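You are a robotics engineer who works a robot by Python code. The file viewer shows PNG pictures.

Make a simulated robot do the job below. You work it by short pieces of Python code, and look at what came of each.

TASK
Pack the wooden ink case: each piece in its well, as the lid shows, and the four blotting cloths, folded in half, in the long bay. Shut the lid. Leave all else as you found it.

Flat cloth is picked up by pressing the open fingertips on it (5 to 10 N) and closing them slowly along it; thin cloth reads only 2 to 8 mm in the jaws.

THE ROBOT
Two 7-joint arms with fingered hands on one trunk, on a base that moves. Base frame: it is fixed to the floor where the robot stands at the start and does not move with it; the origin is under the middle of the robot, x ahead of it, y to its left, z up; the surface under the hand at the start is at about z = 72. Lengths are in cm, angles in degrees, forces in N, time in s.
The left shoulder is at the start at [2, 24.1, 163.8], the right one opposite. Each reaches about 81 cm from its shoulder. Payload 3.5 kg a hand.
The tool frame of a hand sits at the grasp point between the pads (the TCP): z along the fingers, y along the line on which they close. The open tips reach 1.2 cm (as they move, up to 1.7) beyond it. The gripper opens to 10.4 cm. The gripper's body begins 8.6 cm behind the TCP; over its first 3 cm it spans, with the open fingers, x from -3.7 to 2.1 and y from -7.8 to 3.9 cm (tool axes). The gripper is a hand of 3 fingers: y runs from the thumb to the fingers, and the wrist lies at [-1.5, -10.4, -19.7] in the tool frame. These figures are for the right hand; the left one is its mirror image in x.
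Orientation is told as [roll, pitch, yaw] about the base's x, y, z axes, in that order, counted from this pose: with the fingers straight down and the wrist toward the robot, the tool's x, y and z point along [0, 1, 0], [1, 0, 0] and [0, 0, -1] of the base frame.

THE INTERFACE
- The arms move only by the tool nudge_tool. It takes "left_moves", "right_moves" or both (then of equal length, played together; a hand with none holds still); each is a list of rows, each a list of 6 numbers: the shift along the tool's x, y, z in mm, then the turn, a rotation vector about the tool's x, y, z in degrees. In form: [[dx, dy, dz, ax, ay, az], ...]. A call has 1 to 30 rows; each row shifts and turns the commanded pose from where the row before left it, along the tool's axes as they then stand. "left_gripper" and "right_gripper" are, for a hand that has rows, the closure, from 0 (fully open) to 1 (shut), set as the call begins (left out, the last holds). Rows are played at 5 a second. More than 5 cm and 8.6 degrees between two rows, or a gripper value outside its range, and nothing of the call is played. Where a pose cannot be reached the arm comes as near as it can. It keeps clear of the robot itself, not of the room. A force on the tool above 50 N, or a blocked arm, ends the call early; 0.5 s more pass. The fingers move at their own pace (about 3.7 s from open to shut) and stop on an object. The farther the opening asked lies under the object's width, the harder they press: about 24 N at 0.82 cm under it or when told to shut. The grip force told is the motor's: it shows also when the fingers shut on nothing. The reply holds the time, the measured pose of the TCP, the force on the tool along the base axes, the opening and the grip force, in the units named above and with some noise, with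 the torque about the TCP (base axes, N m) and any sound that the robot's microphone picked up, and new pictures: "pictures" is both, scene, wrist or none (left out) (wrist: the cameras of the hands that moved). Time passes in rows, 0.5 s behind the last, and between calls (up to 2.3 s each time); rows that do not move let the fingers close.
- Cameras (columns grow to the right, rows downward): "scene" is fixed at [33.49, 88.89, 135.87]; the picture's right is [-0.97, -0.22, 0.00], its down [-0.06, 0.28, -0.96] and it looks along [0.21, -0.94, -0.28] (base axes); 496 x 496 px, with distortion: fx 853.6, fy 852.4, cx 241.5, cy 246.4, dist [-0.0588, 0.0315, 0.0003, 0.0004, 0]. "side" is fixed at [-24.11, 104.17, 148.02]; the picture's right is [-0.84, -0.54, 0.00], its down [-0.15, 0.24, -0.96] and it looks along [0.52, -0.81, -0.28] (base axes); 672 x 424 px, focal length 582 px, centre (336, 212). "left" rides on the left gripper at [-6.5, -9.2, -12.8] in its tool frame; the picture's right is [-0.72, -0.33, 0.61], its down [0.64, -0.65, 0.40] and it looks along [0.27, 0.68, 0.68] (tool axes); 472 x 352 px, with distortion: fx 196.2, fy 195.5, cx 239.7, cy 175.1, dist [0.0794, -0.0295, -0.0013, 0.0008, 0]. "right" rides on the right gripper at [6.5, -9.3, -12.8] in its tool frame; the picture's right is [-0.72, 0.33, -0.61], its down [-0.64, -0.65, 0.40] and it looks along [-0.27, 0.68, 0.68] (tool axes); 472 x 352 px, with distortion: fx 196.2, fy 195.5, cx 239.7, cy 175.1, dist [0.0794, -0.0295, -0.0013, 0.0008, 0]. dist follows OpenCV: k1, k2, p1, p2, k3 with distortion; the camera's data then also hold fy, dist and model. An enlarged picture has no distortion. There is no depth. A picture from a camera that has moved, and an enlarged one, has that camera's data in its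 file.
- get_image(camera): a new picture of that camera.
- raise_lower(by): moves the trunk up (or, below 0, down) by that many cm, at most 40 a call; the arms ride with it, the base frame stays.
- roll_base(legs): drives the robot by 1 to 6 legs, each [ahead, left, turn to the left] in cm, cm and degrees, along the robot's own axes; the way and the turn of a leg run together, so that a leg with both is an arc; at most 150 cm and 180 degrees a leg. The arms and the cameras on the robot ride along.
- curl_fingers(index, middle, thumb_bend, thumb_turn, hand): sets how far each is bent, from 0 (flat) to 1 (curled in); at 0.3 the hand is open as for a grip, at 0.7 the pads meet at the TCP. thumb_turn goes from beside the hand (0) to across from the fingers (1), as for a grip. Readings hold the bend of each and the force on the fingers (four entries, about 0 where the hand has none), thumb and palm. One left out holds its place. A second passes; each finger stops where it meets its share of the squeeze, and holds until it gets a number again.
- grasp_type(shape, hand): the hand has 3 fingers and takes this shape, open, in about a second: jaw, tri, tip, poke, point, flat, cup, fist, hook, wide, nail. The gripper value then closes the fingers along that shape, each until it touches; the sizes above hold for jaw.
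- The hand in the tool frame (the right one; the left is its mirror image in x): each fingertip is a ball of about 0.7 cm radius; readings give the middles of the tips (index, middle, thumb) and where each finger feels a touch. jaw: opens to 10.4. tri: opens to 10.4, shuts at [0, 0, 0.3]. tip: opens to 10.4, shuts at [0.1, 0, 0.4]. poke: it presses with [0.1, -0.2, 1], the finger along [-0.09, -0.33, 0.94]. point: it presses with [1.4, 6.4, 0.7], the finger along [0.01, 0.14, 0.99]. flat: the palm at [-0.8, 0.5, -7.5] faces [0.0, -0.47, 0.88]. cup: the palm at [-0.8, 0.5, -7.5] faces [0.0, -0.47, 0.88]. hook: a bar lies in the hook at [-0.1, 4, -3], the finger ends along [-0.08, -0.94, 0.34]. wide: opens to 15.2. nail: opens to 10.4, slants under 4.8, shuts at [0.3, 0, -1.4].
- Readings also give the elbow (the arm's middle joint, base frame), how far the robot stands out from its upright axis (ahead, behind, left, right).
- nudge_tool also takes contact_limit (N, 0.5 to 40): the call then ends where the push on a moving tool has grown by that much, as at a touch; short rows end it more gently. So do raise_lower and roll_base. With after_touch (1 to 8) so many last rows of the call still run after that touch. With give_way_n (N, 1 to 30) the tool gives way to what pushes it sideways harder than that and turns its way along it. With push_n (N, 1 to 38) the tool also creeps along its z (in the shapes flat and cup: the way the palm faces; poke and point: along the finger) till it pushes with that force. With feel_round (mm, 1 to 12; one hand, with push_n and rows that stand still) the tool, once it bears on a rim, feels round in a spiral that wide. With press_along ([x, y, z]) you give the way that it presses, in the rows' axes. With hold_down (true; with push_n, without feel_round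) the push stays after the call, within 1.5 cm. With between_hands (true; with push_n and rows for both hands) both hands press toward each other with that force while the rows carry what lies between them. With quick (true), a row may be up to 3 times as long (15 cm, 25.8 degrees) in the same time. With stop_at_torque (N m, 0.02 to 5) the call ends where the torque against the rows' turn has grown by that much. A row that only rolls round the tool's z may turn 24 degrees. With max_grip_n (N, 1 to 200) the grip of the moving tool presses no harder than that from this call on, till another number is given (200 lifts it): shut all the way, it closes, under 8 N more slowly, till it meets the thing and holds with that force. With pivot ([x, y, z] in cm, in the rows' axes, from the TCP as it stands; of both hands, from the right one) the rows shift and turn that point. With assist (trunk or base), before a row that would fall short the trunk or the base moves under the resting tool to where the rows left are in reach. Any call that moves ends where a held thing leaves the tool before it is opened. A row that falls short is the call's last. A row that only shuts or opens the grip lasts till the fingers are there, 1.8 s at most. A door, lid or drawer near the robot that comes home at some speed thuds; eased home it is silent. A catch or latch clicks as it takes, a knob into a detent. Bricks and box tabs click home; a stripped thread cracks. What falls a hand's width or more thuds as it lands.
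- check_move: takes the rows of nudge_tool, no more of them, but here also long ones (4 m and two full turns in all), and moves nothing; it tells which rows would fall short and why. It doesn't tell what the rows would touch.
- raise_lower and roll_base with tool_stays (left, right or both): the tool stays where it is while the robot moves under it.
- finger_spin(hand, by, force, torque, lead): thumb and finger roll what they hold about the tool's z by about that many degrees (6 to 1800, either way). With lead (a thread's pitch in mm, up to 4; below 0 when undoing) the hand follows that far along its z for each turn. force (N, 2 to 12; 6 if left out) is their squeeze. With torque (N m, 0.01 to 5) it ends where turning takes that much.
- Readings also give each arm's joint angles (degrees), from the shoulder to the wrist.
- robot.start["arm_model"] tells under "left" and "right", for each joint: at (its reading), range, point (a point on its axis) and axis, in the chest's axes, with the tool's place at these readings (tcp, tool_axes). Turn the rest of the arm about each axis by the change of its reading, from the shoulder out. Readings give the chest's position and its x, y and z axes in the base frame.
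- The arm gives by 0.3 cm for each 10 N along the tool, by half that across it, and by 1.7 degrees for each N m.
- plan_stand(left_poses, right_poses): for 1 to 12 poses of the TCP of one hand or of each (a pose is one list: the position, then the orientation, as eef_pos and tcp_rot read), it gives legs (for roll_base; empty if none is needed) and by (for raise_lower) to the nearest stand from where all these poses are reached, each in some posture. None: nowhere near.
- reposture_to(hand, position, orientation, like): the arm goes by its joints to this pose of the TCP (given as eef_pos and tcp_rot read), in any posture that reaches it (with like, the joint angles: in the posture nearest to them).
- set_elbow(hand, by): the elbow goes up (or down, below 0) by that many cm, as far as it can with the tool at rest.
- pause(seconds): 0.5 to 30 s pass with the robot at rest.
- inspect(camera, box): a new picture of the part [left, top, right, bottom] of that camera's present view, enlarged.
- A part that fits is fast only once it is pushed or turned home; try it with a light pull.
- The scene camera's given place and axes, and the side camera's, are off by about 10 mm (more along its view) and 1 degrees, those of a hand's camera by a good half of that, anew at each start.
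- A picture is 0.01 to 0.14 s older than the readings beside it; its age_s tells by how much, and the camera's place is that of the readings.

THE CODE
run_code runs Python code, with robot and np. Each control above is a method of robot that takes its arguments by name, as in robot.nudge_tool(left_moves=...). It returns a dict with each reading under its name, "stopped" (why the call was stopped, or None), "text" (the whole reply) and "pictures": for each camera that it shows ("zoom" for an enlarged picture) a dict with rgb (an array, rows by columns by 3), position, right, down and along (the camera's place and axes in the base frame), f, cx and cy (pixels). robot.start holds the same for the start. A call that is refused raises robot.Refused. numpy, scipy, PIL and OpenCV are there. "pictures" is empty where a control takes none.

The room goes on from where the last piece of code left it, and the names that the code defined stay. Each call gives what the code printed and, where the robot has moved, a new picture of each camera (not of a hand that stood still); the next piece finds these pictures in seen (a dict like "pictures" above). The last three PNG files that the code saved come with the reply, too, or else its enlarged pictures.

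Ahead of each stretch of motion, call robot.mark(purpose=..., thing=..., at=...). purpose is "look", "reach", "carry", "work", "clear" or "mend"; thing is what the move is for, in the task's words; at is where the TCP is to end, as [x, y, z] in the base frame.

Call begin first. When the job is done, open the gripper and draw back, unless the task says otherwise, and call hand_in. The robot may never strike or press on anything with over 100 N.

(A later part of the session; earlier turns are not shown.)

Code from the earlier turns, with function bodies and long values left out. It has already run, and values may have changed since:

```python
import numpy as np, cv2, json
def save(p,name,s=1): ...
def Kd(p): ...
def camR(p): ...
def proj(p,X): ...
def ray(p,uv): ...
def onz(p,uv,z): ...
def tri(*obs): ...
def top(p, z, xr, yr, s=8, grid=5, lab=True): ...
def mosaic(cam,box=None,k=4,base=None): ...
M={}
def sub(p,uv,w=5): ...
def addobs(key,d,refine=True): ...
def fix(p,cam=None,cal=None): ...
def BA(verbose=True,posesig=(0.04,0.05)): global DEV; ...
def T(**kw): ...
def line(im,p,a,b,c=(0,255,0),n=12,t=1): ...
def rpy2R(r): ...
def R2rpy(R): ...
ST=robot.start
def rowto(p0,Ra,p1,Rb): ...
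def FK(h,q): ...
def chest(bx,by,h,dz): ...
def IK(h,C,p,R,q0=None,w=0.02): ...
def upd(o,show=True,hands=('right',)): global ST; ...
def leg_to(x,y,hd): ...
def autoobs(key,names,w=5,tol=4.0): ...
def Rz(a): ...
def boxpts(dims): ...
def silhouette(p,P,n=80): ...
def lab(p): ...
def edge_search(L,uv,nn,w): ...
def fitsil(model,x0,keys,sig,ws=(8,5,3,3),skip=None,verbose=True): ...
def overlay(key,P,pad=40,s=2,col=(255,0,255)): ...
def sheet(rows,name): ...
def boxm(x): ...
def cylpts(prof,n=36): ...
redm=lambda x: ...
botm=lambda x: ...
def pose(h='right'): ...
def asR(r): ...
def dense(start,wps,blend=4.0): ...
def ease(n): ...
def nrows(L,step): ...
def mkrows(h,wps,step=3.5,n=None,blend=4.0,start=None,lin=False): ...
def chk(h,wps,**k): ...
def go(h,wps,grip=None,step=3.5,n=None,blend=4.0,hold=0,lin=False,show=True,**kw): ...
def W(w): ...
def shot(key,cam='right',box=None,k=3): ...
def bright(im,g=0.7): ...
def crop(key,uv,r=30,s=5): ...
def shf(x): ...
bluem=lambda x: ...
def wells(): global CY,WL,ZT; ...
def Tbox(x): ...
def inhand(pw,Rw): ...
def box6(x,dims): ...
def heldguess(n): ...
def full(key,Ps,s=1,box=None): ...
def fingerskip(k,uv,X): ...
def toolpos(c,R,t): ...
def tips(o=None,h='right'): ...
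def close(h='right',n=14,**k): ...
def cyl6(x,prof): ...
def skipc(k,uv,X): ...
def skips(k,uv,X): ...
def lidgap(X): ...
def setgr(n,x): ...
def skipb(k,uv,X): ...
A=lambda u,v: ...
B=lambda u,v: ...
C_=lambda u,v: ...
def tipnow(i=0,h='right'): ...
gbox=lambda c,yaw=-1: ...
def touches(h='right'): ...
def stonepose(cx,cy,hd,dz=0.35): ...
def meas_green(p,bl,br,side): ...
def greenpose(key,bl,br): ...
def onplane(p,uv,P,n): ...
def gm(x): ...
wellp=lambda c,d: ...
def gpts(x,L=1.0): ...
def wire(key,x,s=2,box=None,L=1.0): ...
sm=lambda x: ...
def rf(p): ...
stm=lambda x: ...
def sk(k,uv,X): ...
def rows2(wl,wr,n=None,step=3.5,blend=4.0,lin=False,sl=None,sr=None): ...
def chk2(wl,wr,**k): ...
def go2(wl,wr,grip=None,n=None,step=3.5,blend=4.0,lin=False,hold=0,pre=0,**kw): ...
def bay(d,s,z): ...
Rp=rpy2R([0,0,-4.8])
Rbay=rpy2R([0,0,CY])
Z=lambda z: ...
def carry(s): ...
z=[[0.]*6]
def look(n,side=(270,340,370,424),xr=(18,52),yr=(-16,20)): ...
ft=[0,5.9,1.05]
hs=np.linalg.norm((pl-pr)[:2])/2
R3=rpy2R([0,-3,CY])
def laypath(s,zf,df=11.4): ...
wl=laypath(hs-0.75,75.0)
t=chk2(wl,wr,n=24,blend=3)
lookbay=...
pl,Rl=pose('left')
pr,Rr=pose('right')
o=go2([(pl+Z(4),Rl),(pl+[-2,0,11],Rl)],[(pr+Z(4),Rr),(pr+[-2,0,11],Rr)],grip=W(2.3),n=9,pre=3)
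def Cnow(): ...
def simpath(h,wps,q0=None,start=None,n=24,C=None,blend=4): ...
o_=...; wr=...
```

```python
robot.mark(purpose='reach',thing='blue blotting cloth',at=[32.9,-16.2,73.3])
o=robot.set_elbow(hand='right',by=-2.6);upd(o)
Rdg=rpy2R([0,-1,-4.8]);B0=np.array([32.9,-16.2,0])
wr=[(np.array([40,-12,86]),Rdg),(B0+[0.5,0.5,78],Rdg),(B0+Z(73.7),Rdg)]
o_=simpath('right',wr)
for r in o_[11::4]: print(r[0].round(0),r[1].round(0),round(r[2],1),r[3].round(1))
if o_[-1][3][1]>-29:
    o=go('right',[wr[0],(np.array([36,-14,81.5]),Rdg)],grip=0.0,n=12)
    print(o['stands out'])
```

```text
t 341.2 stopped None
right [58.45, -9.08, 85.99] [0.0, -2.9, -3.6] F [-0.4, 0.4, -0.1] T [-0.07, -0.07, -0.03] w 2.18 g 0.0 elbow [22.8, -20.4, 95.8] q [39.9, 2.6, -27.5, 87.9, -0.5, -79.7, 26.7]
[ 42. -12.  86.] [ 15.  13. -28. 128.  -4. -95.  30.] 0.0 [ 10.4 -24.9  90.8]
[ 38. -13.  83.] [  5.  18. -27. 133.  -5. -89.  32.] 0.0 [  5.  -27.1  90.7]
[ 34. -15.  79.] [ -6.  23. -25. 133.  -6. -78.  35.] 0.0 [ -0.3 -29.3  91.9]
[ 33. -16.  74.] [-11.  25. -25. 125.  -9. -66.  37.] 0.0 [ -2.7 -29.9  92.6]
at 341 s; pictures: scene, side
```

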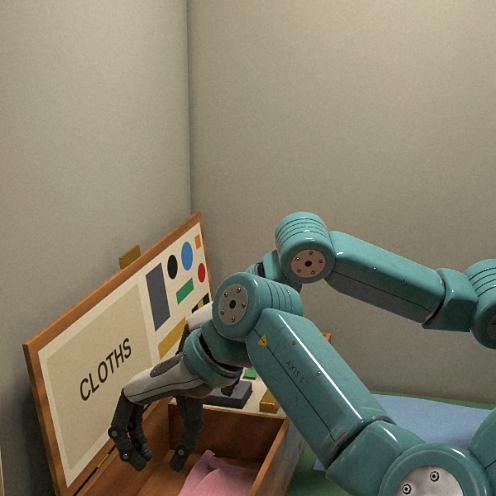

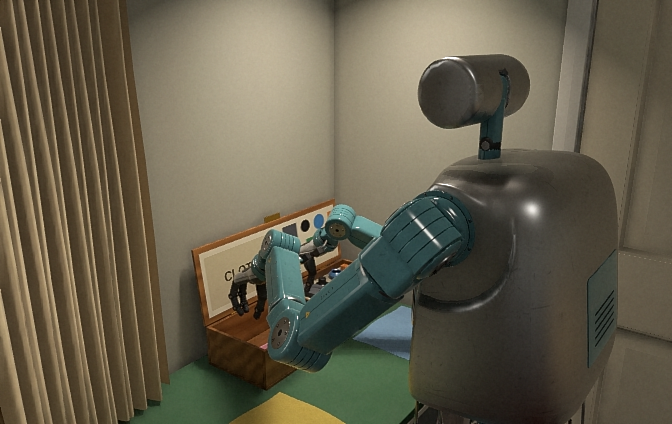

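```python
Rdg=rpy2R([0,-1,-11]);B0=np.array([33.0,-15.6,0])
o=go('right',[(np.array([40,-11.5,86]),Rdg),(np.array([35,-14,80]),Rdg)],grip=0.0,n=14)
print(o['stands out'])
o_=simpath('right',[(B0+Z(73.7),Rdg)],n=4);print(o_[-1][3])
if o_[-1][3][1]>-29.6:
    o=go('right',[(B0+Z(73.7),Rdg)],n=5);print(o['stands out']);tips()
shot('right52','right',None,2);shot('scene52','scene',[280,370,496,496],3)
sheet([[bright(M['right52']['rgb']),bright(M['scene52']['rgb'])]],'a.png')
```

```text
t 344.4 stopped None
right [34.97, -13.92, 79.93] [0.2, -1.1, -10.9] F [0.2, 0.4, 0.1] T [-0.09, 0.02, 0.0] w 10.37 g 0.1 elbow [3.9, -31.5, 92.4] q [3.6, 28.0, -36.8, 132.3, -9.5, -86.3, 50.5]
[65.0, 24.0, 35.0, 44.0]
[  0.55 -32.86  93.34]
at 344 s; pictures: scene, right, side, a.png
```

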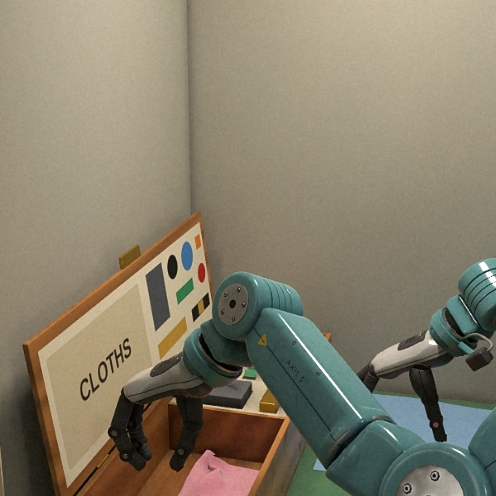

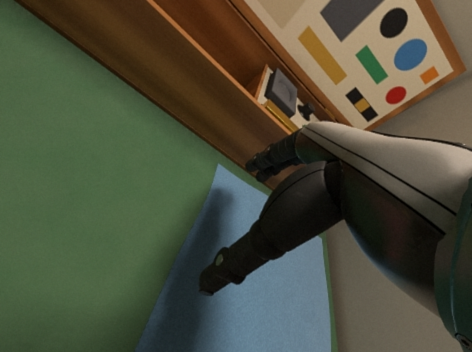

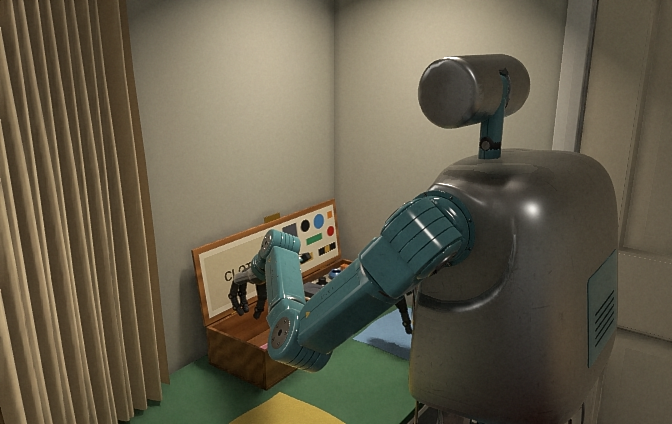

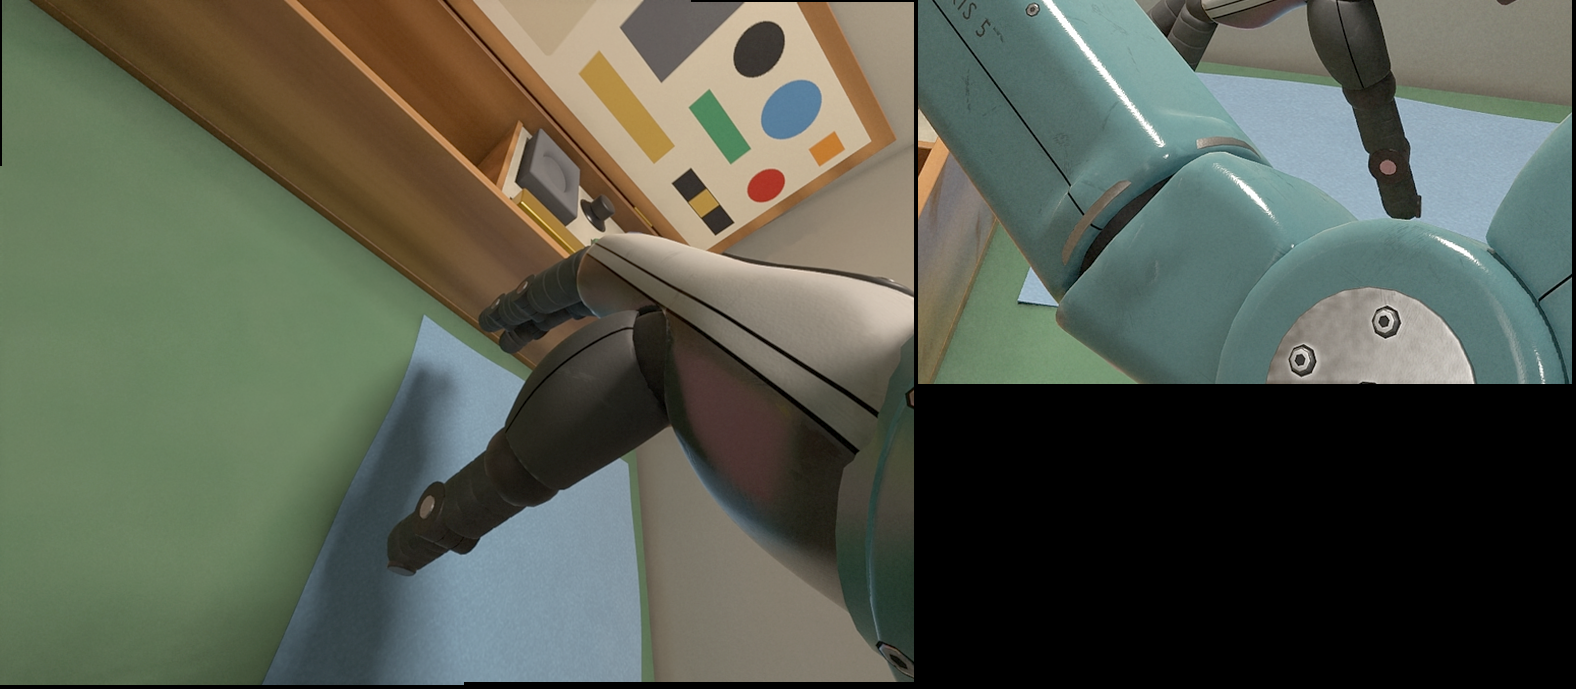

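```python
o=robot.set_elbow(hand='right',by=-2.0);upd(o);print(o['stands out'])
o_=simpath('right',[(B0+Z(73.7),Rdg)],n=4);print(o_[-1][3])
if o_[-1][3][1]>-29:
    o=go('right',[(B0+Z(73.7),Rdg)],n=5);print(o['stands out']);tips()
```

```text
t 345.3 stopped None
right [35.02, -13.92, 79.97] [0.2, -1.1, -10.9] F [0.4, 0.2, 0.5] T [-0.05, 0.07, -0.01] w 10.37 g 0.0 elbow [1.0, -26.7, 90.8] q [-3.0, 18.1, -27.9, 132.4, -12.8, -84.2, 38.1]
[65.0, 24.0, 35.0, 39.0]
[ -2.53 -28.22  91.89]
t 346.8 stopped None
right [32.95, -15.62, 73.74] [0.2, -1.1, -10.9] F [-0.2, 0.9, 0.1] T [-0.15, -0.01, -0.06] w 10.37 g 0.0 elbow [-2.7, -28.2, 91.9] q [-10.6, 21.5, -26.4, 124.8, -14.7, -69.2, 42.6]
[65.0, 24.0, 35.0, 41.0]
[[0.62, 5.95, 0.32], [-1.05, 5.83, 0.46], [0.0, -5.96, 0.2]] [0.0, 0.1, 0.0, 0.0, 0.0, 0.0] None [0.3, 0.31, 0.3, 0.97]
at 347 s; pictures: scene, right, side
```

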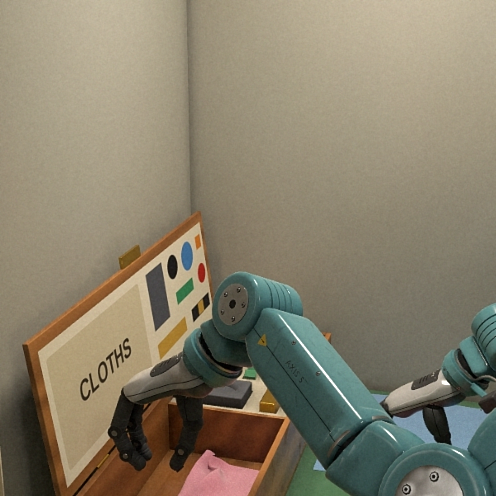

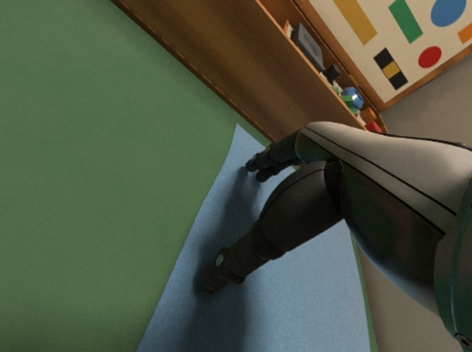

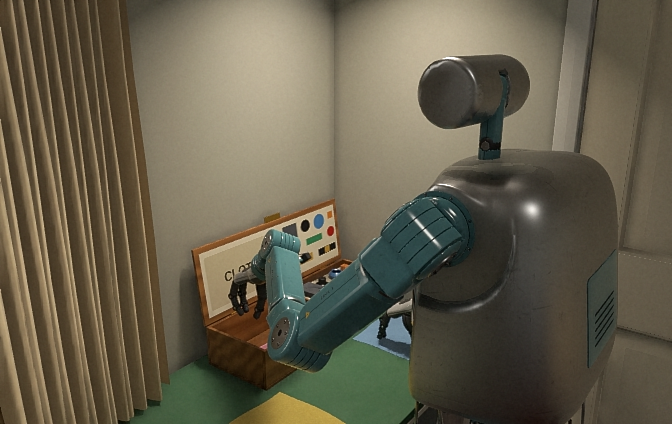

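```python
robot.mark(purpose='work',thing='blue blotting cloth',at=[34.7,8.4,73.2])
o=robot.nudge_tool(right_moves=[[0,0,3.5,0,0,0]]+z*2,push_n=5);upd(o)
pr,Rr=pose('right')
if o['right_ft_force'][2]>3:
    o=go('right',[(pr+[1.8,24,0],Rr)],n=18,push_n=5);tips()
shot('right53','right',None,2);shot('left53','left',None,2);shot('side53','side',[260,300,440,424],4);shot('scene53','scene',[280,370,496,496],3)
sheet([[bright(M['side53']['rgb']),bright(M['scene53']['rgb'])]],'a.png')
sheet([[bright(top(fix(M[k]),72.2,(16,52),(-20,20),s=14)) for k in ('right53','side53','scene53')]],'c.png')
```

```text
t 348.0 stopped None
right [32.99, -15.66, 73.06] [-0.1, -1.1, -11.1] F [-2.5, -0.3, 6.6] T [-0.18, -0.13, -0.11] w 9.83 g 0.0 elbow [-2.7, -28.0, 91.9] q [-10.6, 21.2, -26.5, 123.3, -15.3, -68.2, 42.9]
t 351.9 stopped stopped in row 18 (right hand): the arm was blocked (arm near the robot's body); the commanded pose is now the measured one
right [34.7, 6.47, 73.08] [-0.4, -1.3, -11.1] F [-0.1, 0.3, 1.0] T [-0.06, -0.01, 0.0] w 9.25 g 0.1 elbow [6.5, -14.6, 89.9] q [7.5, -3.7, -56.8, 98.2, -36.0, -83.1, 61.2]
time: 351.9
left_eef_pos: [59.7, 9.64, 86.02]
left_tcp_rot: [-0.3, -3.0, -3.5]
left_ft_force: [-0.4, -0.4, -0.4]
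left_ft_torque: [0.03, -0.1, 0.08]
left_gripper_width: 2.28
left_grip_force: 0.1
left_shape: jaw
left_bend: [0.61, 0.61, 0.61, 1.0]
left_finger forces: [0.1, 0.1, 0.0, 0.0, 0.0, 0.1]
left_fingertips: [[-0.63, 1.98, 0.42], [1.13, 1.85, 0.42], [0.02, -1.85, 0.31]]
left_joint angles: [46.0, 10.6, -41.5, 88.2, 6.6, -80.5, 42.2]
left_elbow: [29.2, 31.0, 97.7]
right_eef_pos: [34.7, 6.47, 73.08]
right_tcp_rot: [-0.4, -1.3, -11.1]
right_ft_force: [-0.1, 0.3, 1.0]
right_ft_torque: [-0.06, -0.01, 0.0]
right_gripper_width: 9.25
right_grip_force: 0.1
right_shape: jaw
right_bend: [0.3, 0.31, 0.38, 0.96]
right_finger forces: [0.0, 0.0, 0.0, 0.0, 0.0, 0.0]
right_fingertips: [[0.62, 5.95, 0.32], [-1.0, 5.79, 0.42], [0.25, -5.52, 0.15]]
right_joint angles: [7.5, -3.7, -56.8, 98.2, -36.0, -83.1, 61.2]
right_elbow: [6.5, -14.6, 89.9]
right joints allow a turn about the tool's z of: [0.0, -260.0]
trunk travel left (down, up): [-29.5, 45.9]
robot x, y, heading: [-0.17, 5.45, -4.8]
stands out: [65.0, 24.0, 35.0, 30.0]
chest position: [4.62, 5.28, 120.14]
chest axes: [[0.9878, -0.0844, -0.1311], [0.0852, 0.9964, 0.0], [0.1306, -0.0112, 0.9914]]
stops so far: 1
stopped in row 18 (right hand): the arm was blocked (arm near the robot's body); the commanded pose is now the measured one
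[[0.62, 5.95, 0.32], [-1.0, 5.79, 0.42], [0.25, -5.52, 0.15]] [0.0, 0.0, 0.0, 0.0, 0.0, 0.0] None [0.3, 0.31, 0.38, 0.96]
at 352 s; pictures: scene, right, side, a.png, c.png
```

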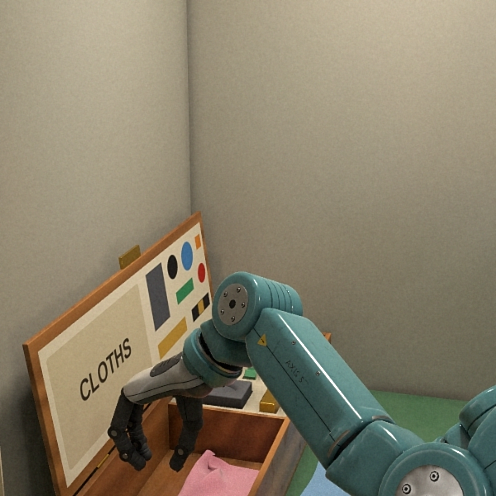

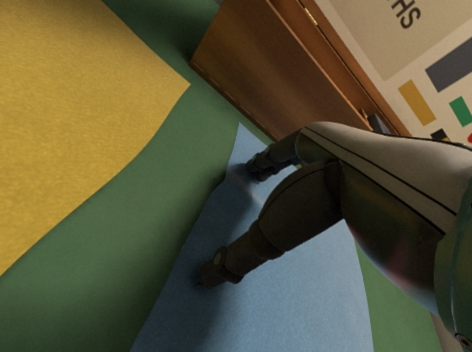

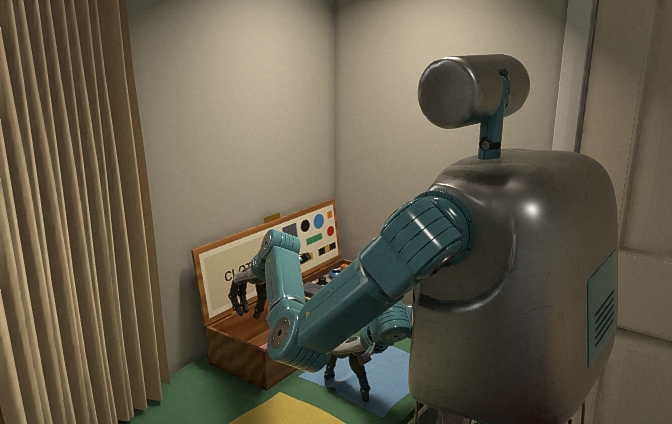

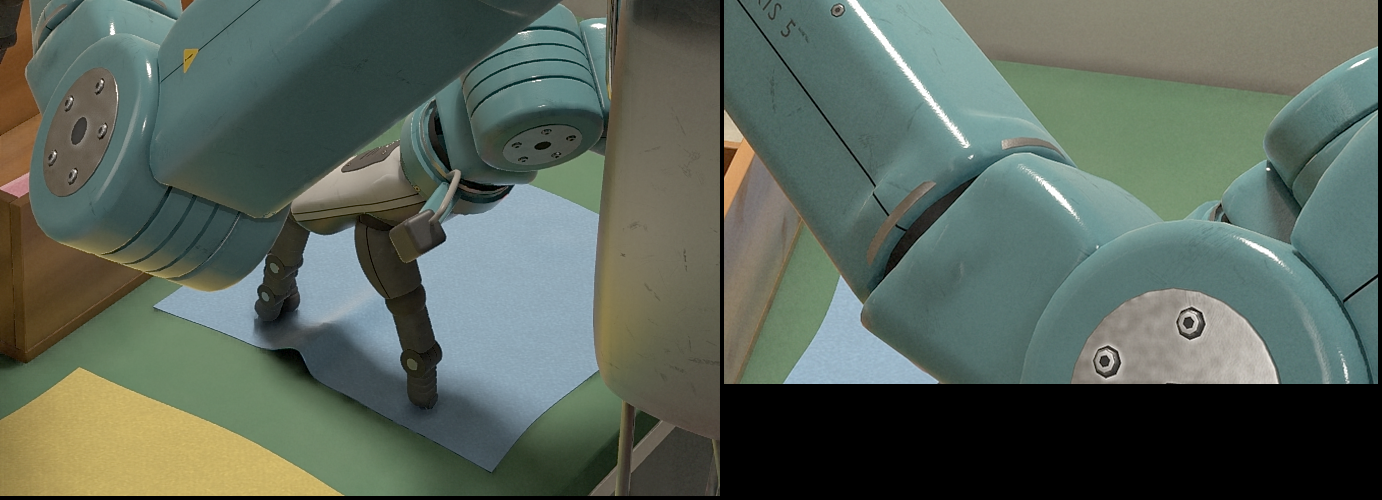

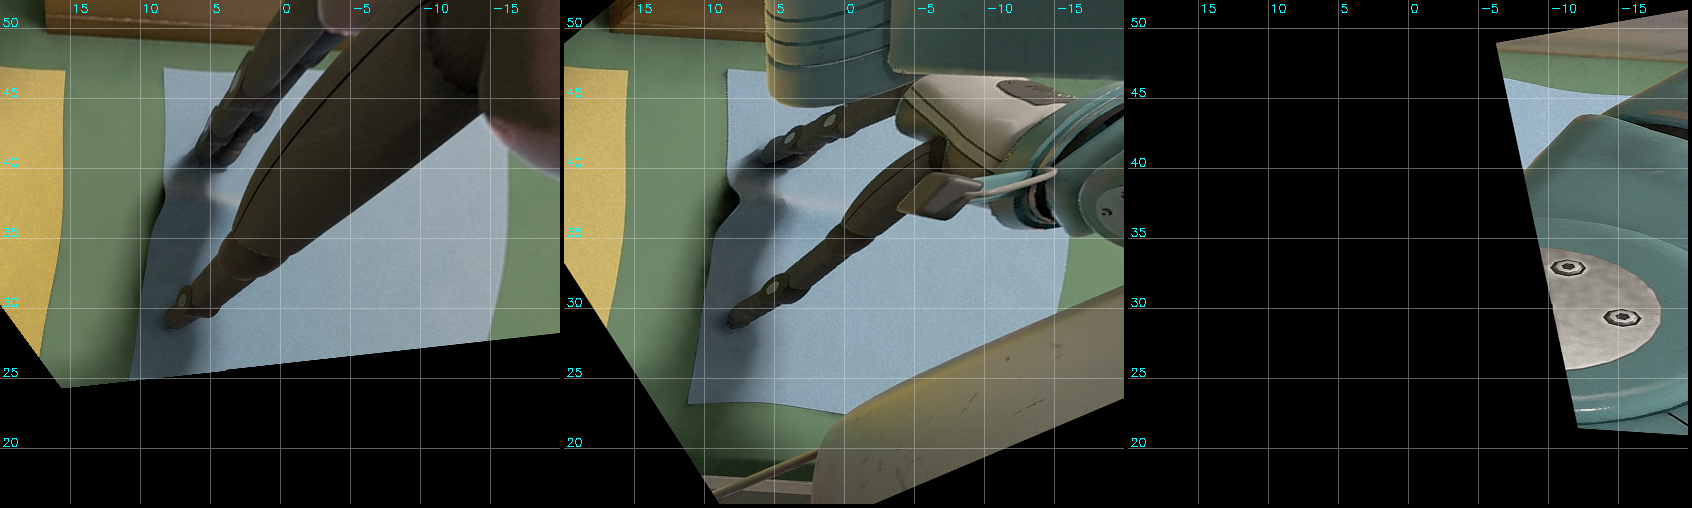

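```python
robot.mark(purpose='work',thing='blue blotting cloth',at=[36.0,6.0,73.8])
pr,Rr=pose('right');c=pr+Rr@np.array(ft);R6=rpy2R([0,5,-11])
wr=[(toolpos(c+[0,0,-0.08],R6,ft),R6),(toolpos(c+[1.2,-0.1,-0.08],R6,ft),R6),(toolpos(c+[1.2,-0.3,1.5],R6,ft),R6)]
t=chk('right',wr,n=8,blend=0.3)
if 'every row' in t: o=go('right',wr,n=8,blend=0.3,lin=True)
shot('right54','right',None,2);shot('side54','side',[260,300,440,424],4)
sheet([[bright(top(fix(M[k]),72.2,(16,52),(-20,20),s=16)) for k in ('right54','side54')]],'c.png')
```

```text
8 every row is in reach
right fingertips at the last pose, as now bent (base frame): [[41.9, 5.6, 74.4], [41.6, 4.0, 74.3], [30.4, 7.5, 75.5]]
t 354.2 stopped None
right [36.05, 6.19, 75.21] [0.1, 4.8, -11.2] F [0.1, 0.3, -0.6] T [-0.07, 0.0, -0.04] w 9.69 g 0.1 elbow [11.8, -16.4, 90.6] q [18.3, -1.0, -59.7, 100.2, -20.5, -92.8, 63.2]
at 364 s; pictures: scene, right, side, c.png
```

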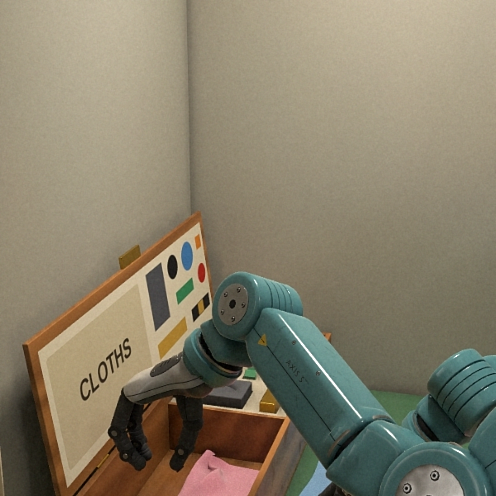

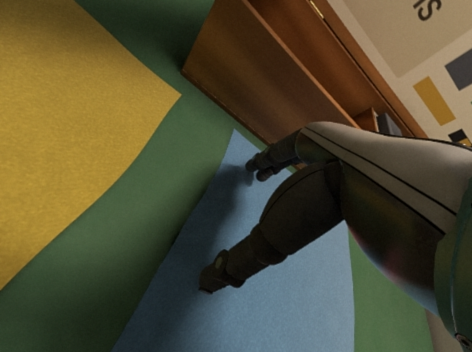

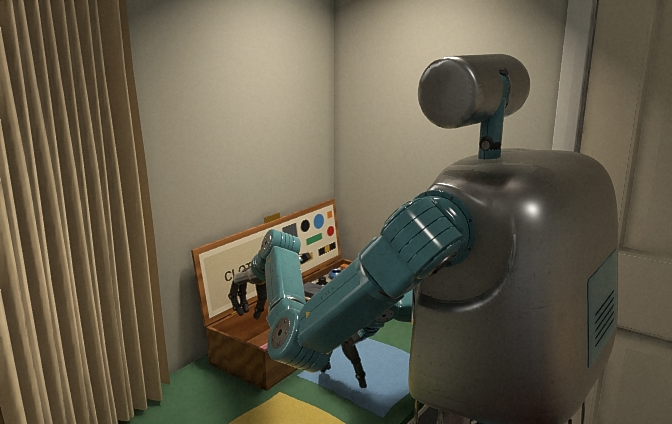

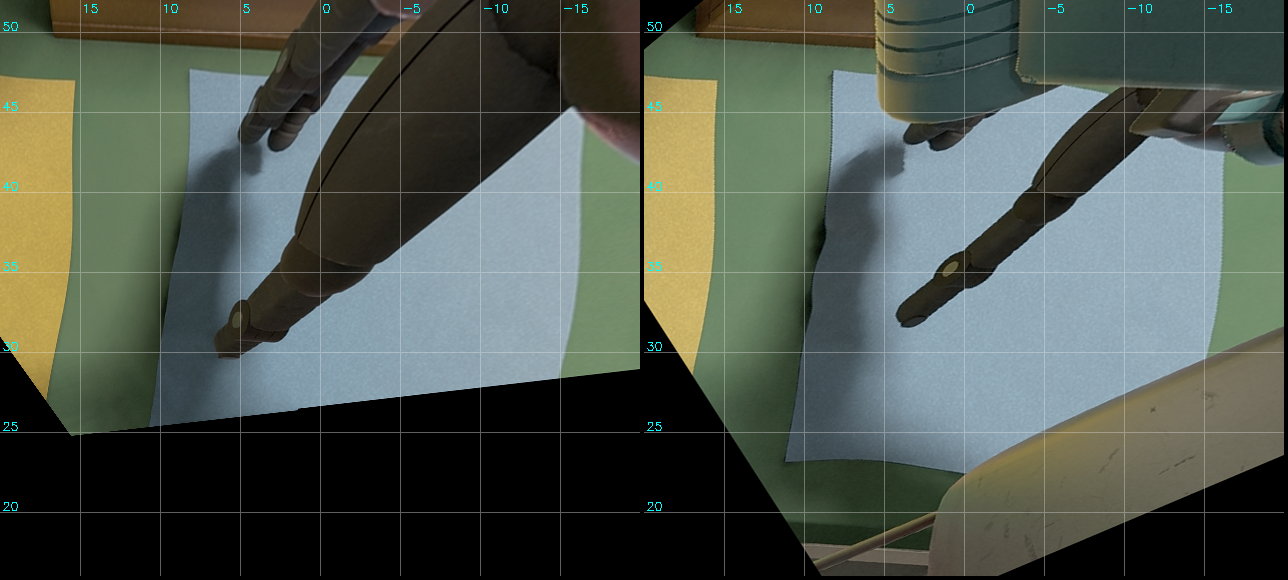

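```python
PL=np.array([35.3,6.1,0]);PR=np.array([32.8,-12.7,0]);RpL=rpy2R([0,-1.2,-7]);RpR=rpy2R([0,-1.2,-6])
wr=[(PR+Z(75.3)+[0.5,3,0],RpR),(PR+Z(73.75),RpR)]
wl=[(np.array([42,8,86]),rpy2R([0,-2,-5])),(PL+[0.5,0.3,78],RpL),(PL+Z(73.75),RpL)]
o_=simpath('right',wr,n=12)
for r in o_[2::3]: print(r[0].round(0),r[1].round(0),round(r[2],1),r[3].round(1))
chk2(wl,wr,n=14)
```

```text
[35.  1. 75.] [ 16.   8. -58. 110. -19. -91.  61.] 0.0 [ 10.1 -21.2  90.2]
[34. -3. 75.] [ 13.  18. -57. 117. -17. -88.  61.] 0.0 [  8.2 -26.1  90.7]
[34. -8. 75.] [ 10.  28. -54. 123. -15. -83.  61.] 0.0 [  6.2 -31.   92.2]
[ 33. -13.  74.] [  6.  36. -51. 124. -13. -75.  63.] 0.0 [  4.4 -34.9  94.3]
14 every row is in reach
left fingertips at the last pose, as now bent (base frame): [[37.1, 5.3, 73.4], [37.3, 7.0, 73.4], [33.4, 6.3, 73.4]]
right fingertips at the last pose, as now bent (base frame): [[38.8, -12.7, 73.6], [38.6, -14.4, 73.6], [27.0, -12.1, 73.6]]
at 366 s; pictures: scene, side
```

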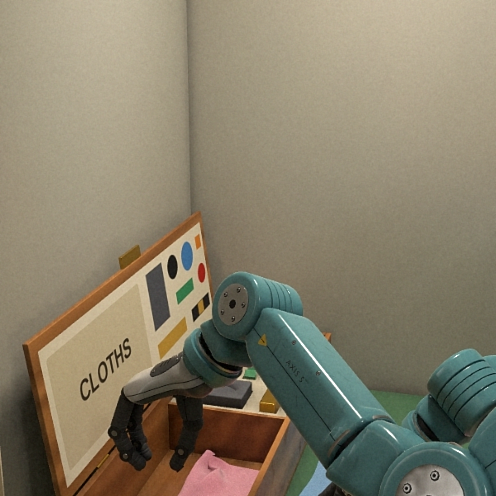

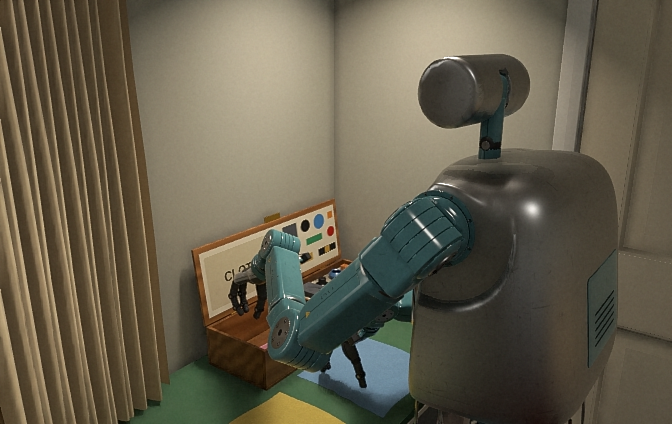

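```python
C=Cnow();q0=np.array(ST['right_joint angles'])
tgt=PR+Z(77)
qt,e,P=IK('right',C,tgt,RpR,q0=[-9,15,-27,127,-15,-76,33]);print(qt.round(1),e,P[3])
for u in np.linspace(0,1,7):
    p,R,P=FK('right',q0+(qt-q0)*u);Rw_=C[1]@R;pw_=C[1]@p+C[0]
    print(pw_.round(1),R2rpy(Rw_),'tips z',[(pw_+Rw_@np.array(t))[2].round(1) for t in ([0,5.9,1.2],[0,-6,1.2])],'elbow',(C[1]@P[3]+C[0]).round(1))
```

```text
[-10.6  16.2 -26.8 130.2 -14.9 -74.4  33.2] 0.002398742953119402 [ -2.71 -25.44  91.26]
[36.1  6.2 75.2] [  0.02   4.83 -11.26] tips z [np.float64(73.5), np.float64(74.5)] elbow [ 11.8 -16.5  90.6]
[35.5  3.9 74.8] [  1.98   6.29 -10.36] tips z [np.float64(73.0), np.float64(74.3)] elbow [  9.4 -17.9  90. ]
[35.   1.2 74.7] [ 3.34  6.56 -9.62] tips z [np.float64(72.8), np.float64(74.1)] elbow [  7.  -19.4  89.7]
[34.5 -2.  74.7] [ 3.93  5.78 -8.98] tips z [np.float64(72.9), np.float64(74.1)] elbow [  4.5 -20.9  89.7]
[34.  -5.4 75.1] [ 3.61  4.11 -8.29] tips z [np.float64(73.5), np.float64(74.3)] elbow [  2.1 -22.4  89.9]
[33.4 -9.  75.8] [ 2.31  1.72 -7.37] tips z [np.float64(74.5), np.float64(74.8)] elbow [ -0.4 -23.9  90.5]
[ 32.8 -12.7  77. ] [-0.  -1.2 -6. ] tips z [np.float64(75.9), np.float64(75.7)] elbow [ -2.7 -25.4  91.3]
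at 366 s; pictures: none, as the robot has not moved
```

```python
robot.mark(purpose='reach',thing='blue blotting cloth',at=[32.8,-12.7,73.3])
tgt=PR+[0.3,0.3,79]
qt,e,P=IK('right',C,tgt,RpR,q0=[-9,15,-27,127,-15,-76,33]);print(qt.round(1),e,P[3])
o=robot.reposture_to(hand='right',position=[float(v) for v in tgt],orientation=[0,-1.2,-6.0],like=[float(v) for v in qt]);upd(o);print(o['stands out'])
wr=[(PR+Z(73.75),RpR)]
o_=simpath('right',wr,n=4);print(o_[-1][3])
if o_[-1][3][1]>-28.5:
    o=go2(wl,wr,grip=W(6.4),n=14);print(o['stands out']);tips(o,'left');tips(o,'right')
    look(55,side=(280,335,380,424),yr=(-20,16))
```

```text
[ -8.9  15.3 -27.1 133.2 -14.5 -79.   31.8] 0.0031496044184410625 [ -1.86 -25.03  90.97]
t 369.1 stopped None
right [33.11, -12.41, 79.04] [0.2, -1.3, -6.0] F [0.2, 0.4, 0.0] T [-0.08, 0.03, -0.03] w 9.69 g 0.0 elbow [-1.9, -25.1, 91.0] q [-9.0, 15.4, -27.0, 133.3, -14.3, -78.8, 31.8]
[65.0, 24.0, 35.0, 37.0]
[ -3.21 -25.42  91.36]
t 372.6 stopped None
left [35.26, 6.15, 73.71] [0.3, -1.4, -6.7] F [-0.3, -0.3, 0.7] T [0.05, 0.02, 0.05] w 6.29 g 0.0 elbow [14.5, 34.8, 90.7] q [15.2, 16.6, -62.1, 112.4, -19.3, -83.0, 62.2]
right [32.74, -12.74, 73.7] [-0.1, -0.9, -6.0] F [0.0, 0.6, 0.0] T [-0.09, 0.01, -0.03] w 6.32 g 0.0 elbow [-3.2, -25.3, 91.3] q [-11.5, 16.1, -26.8, 124.2, -15.9, -68.1, 34.8]
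[42.0, 24.0, 37.0, 38.0]
[[-0.61, 3.81, 0.39], [1.09, 3.9, 0.42], [0.0, -4.07, 0.32]] [0.0, 0.0, 0.0, 0.0, 0.0, 0.1] None [0.46, 0.45, 0.46, 0.99]
[[0.58, 3.86, 0.35], [-1.04, 3.84, 0.39], [0.1, -3.97, 0.28]] [0.0, 0.0, 0.0, 0.0, 0.1, 0.0] None [0.45, 0.45, 0.46, 1.0]
at 373 s; pictures: scene, right, left, side, a.png, b.png, c.png
```

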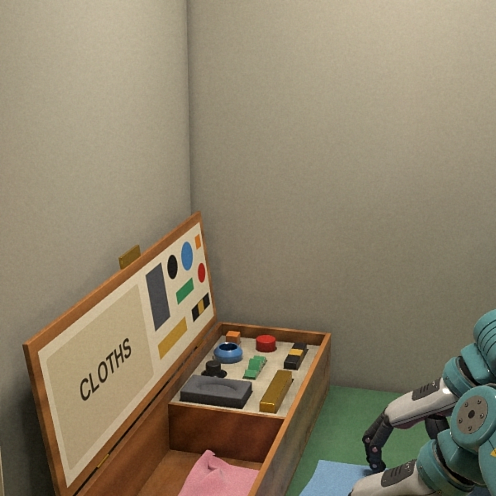

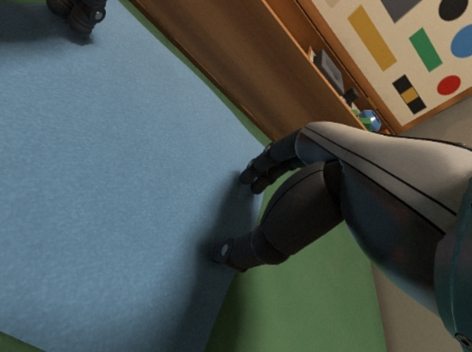

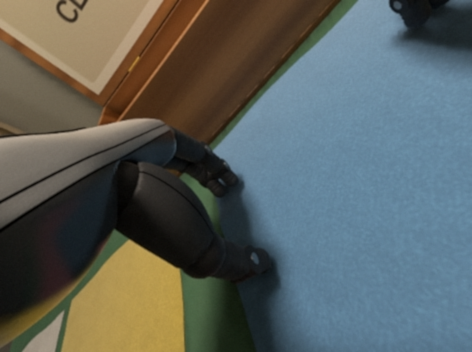

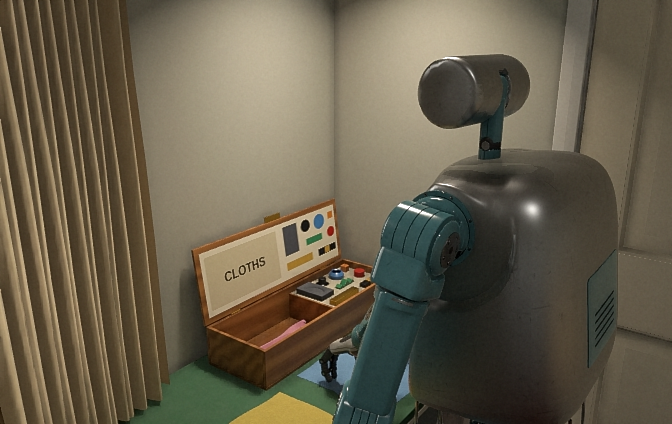

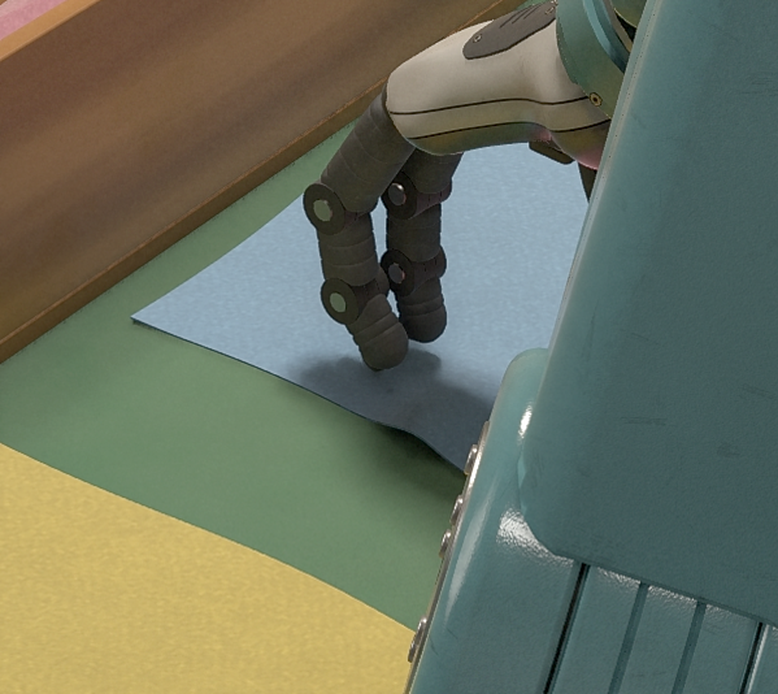

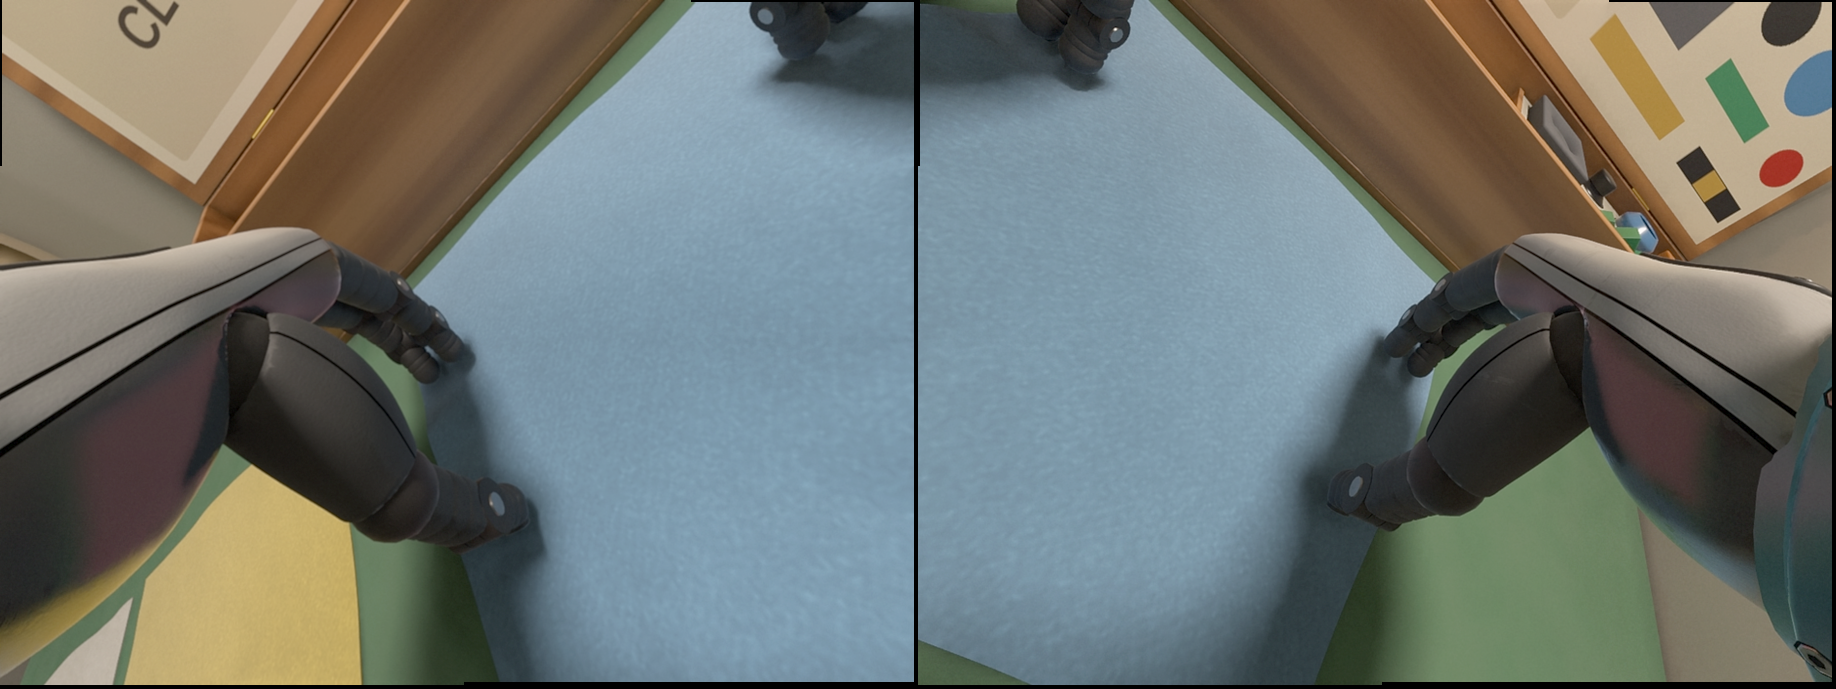

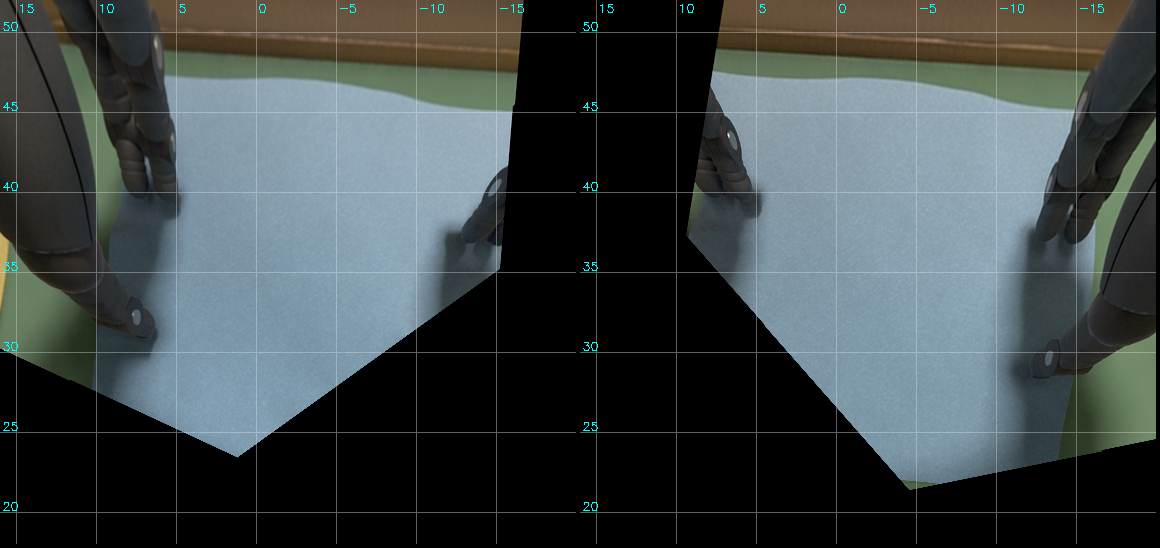

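```python
def pinch(name,pn=6):
    pr,_=pose('right');robot.mark(purpose='work',thing=name,at=[float(pr[0]),float(pr[1]),73.2])
    a=[[0,0,float((pose('left')[0][2]-73.4)*10),0,0,0]]+z*3;b=[[0,0,float((pr[2]-73.4)*10),0,0,0]]+z*3
    o=robot.nudge_tool(left_moves=a,right_moves=b,push_n=pn);upd(o,True,('left','right'));tips(o,'left');tips(o,'right')
    if min(o['left_ft_force'][2],o['right_ft_force'][2])>3.5:
        o=robot.nudge_tool(left_moves=z*3,right_moves=z*3,left_gripper=1.0,right_gripper=1.0,push_n=pn,max_grip_n=10);upd(o,True,('left','right'));tips(o,'left');tips(o,'right')
    return o
o=pinch('blue blotting cloth')
look(56,side=(280,335,380,424),yr=(-20,16))
```

```text
t 374.0 stopped None
left [35.31, 6.06, 73.23] [0.1, -1.1, -6.8] F [-0.4, -0.2, 6.4] T [0.11, 0.21, 0.07] w 6.29 g 0.0 elbow [14.4, 34.7, 90.7] q [15.2, 16.5, -62.0, 111.3, -19.0, -81.9, 62.3]
right [32.9, -12.67, 73.23] [-0.1, -0.6, -5.9] F [1.4, -0.3, 7.4] T [-0.02, 0.4, 0.0] w 6.56 g 0.1 elbow [-3.0, -25.2, 91.2] q [-11.1, 15.9, -26.7, 122.9, -15.6, -67.4, 34.8]
[[-0.61, 3.81, 0.39], [1.09, 3.9, 0.42], [0.0, -4.07, 0.32]] [0.0, 0.0, 0.0, 0.0, 0.1, 0.1] None [0.46, 0.45, 0.46, 1.0]
[[0.58, 3.86, 0.35], [-1.04, 3.84, 0.39], [-0.11, -4.01, 0.29]] [0.0, 0.0, 0.0, 0.0, 0.0, 0.0] None [0.45, 0.45, 0.44, 1.0]
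t 377.7 stopped None
left [35.19, 6.0, 73.2] [-0.1, -0.9, -6.9] F [-3.9, -0.2, 6.4] T [0.08, 0.17, 0.08] w 0.2 g 9.8 elbow [14.4, 34.7, 90.7] q [15.1, 16.5, -61.9, 111.3, -18.9, -81.8, 62.3]
right [32.82, -12.64, 73.15] [-0.1, -0.9, -5.9] F [-0.3, 1.2, 4.4] T [-0.04, 0.04, 0.01] w 0.37 g 10.4 elbow [-3.1, -25.2, 91.3] q [-11.4, 15.9, -26.8, 122.9, -16.1, -66.9, 35.0]
[[-0.6, -0.63, 0.12], [1.07, -0.27, 0.22], [-0.08, -1.89, 0.13]] [0.0, 0.1, 0.0, 0.1, 0.7, 0.1] [None, None, [-0.29, -2.26, 1.2]] [0.73, 0.72, 0.62, 1.0]
[[0.51, -0.83, -0.06], [-1.11, 0.04, 0.16], [0.01, -1.85, 0.22]] [0.0, 0.0, 0.0, 0.0, 0.0, 0.0] None [0.73, 0.72, 0.59, 1.0]
at 378 s; pictures: scene, right, left, side, a.png, b.png, c.png
```

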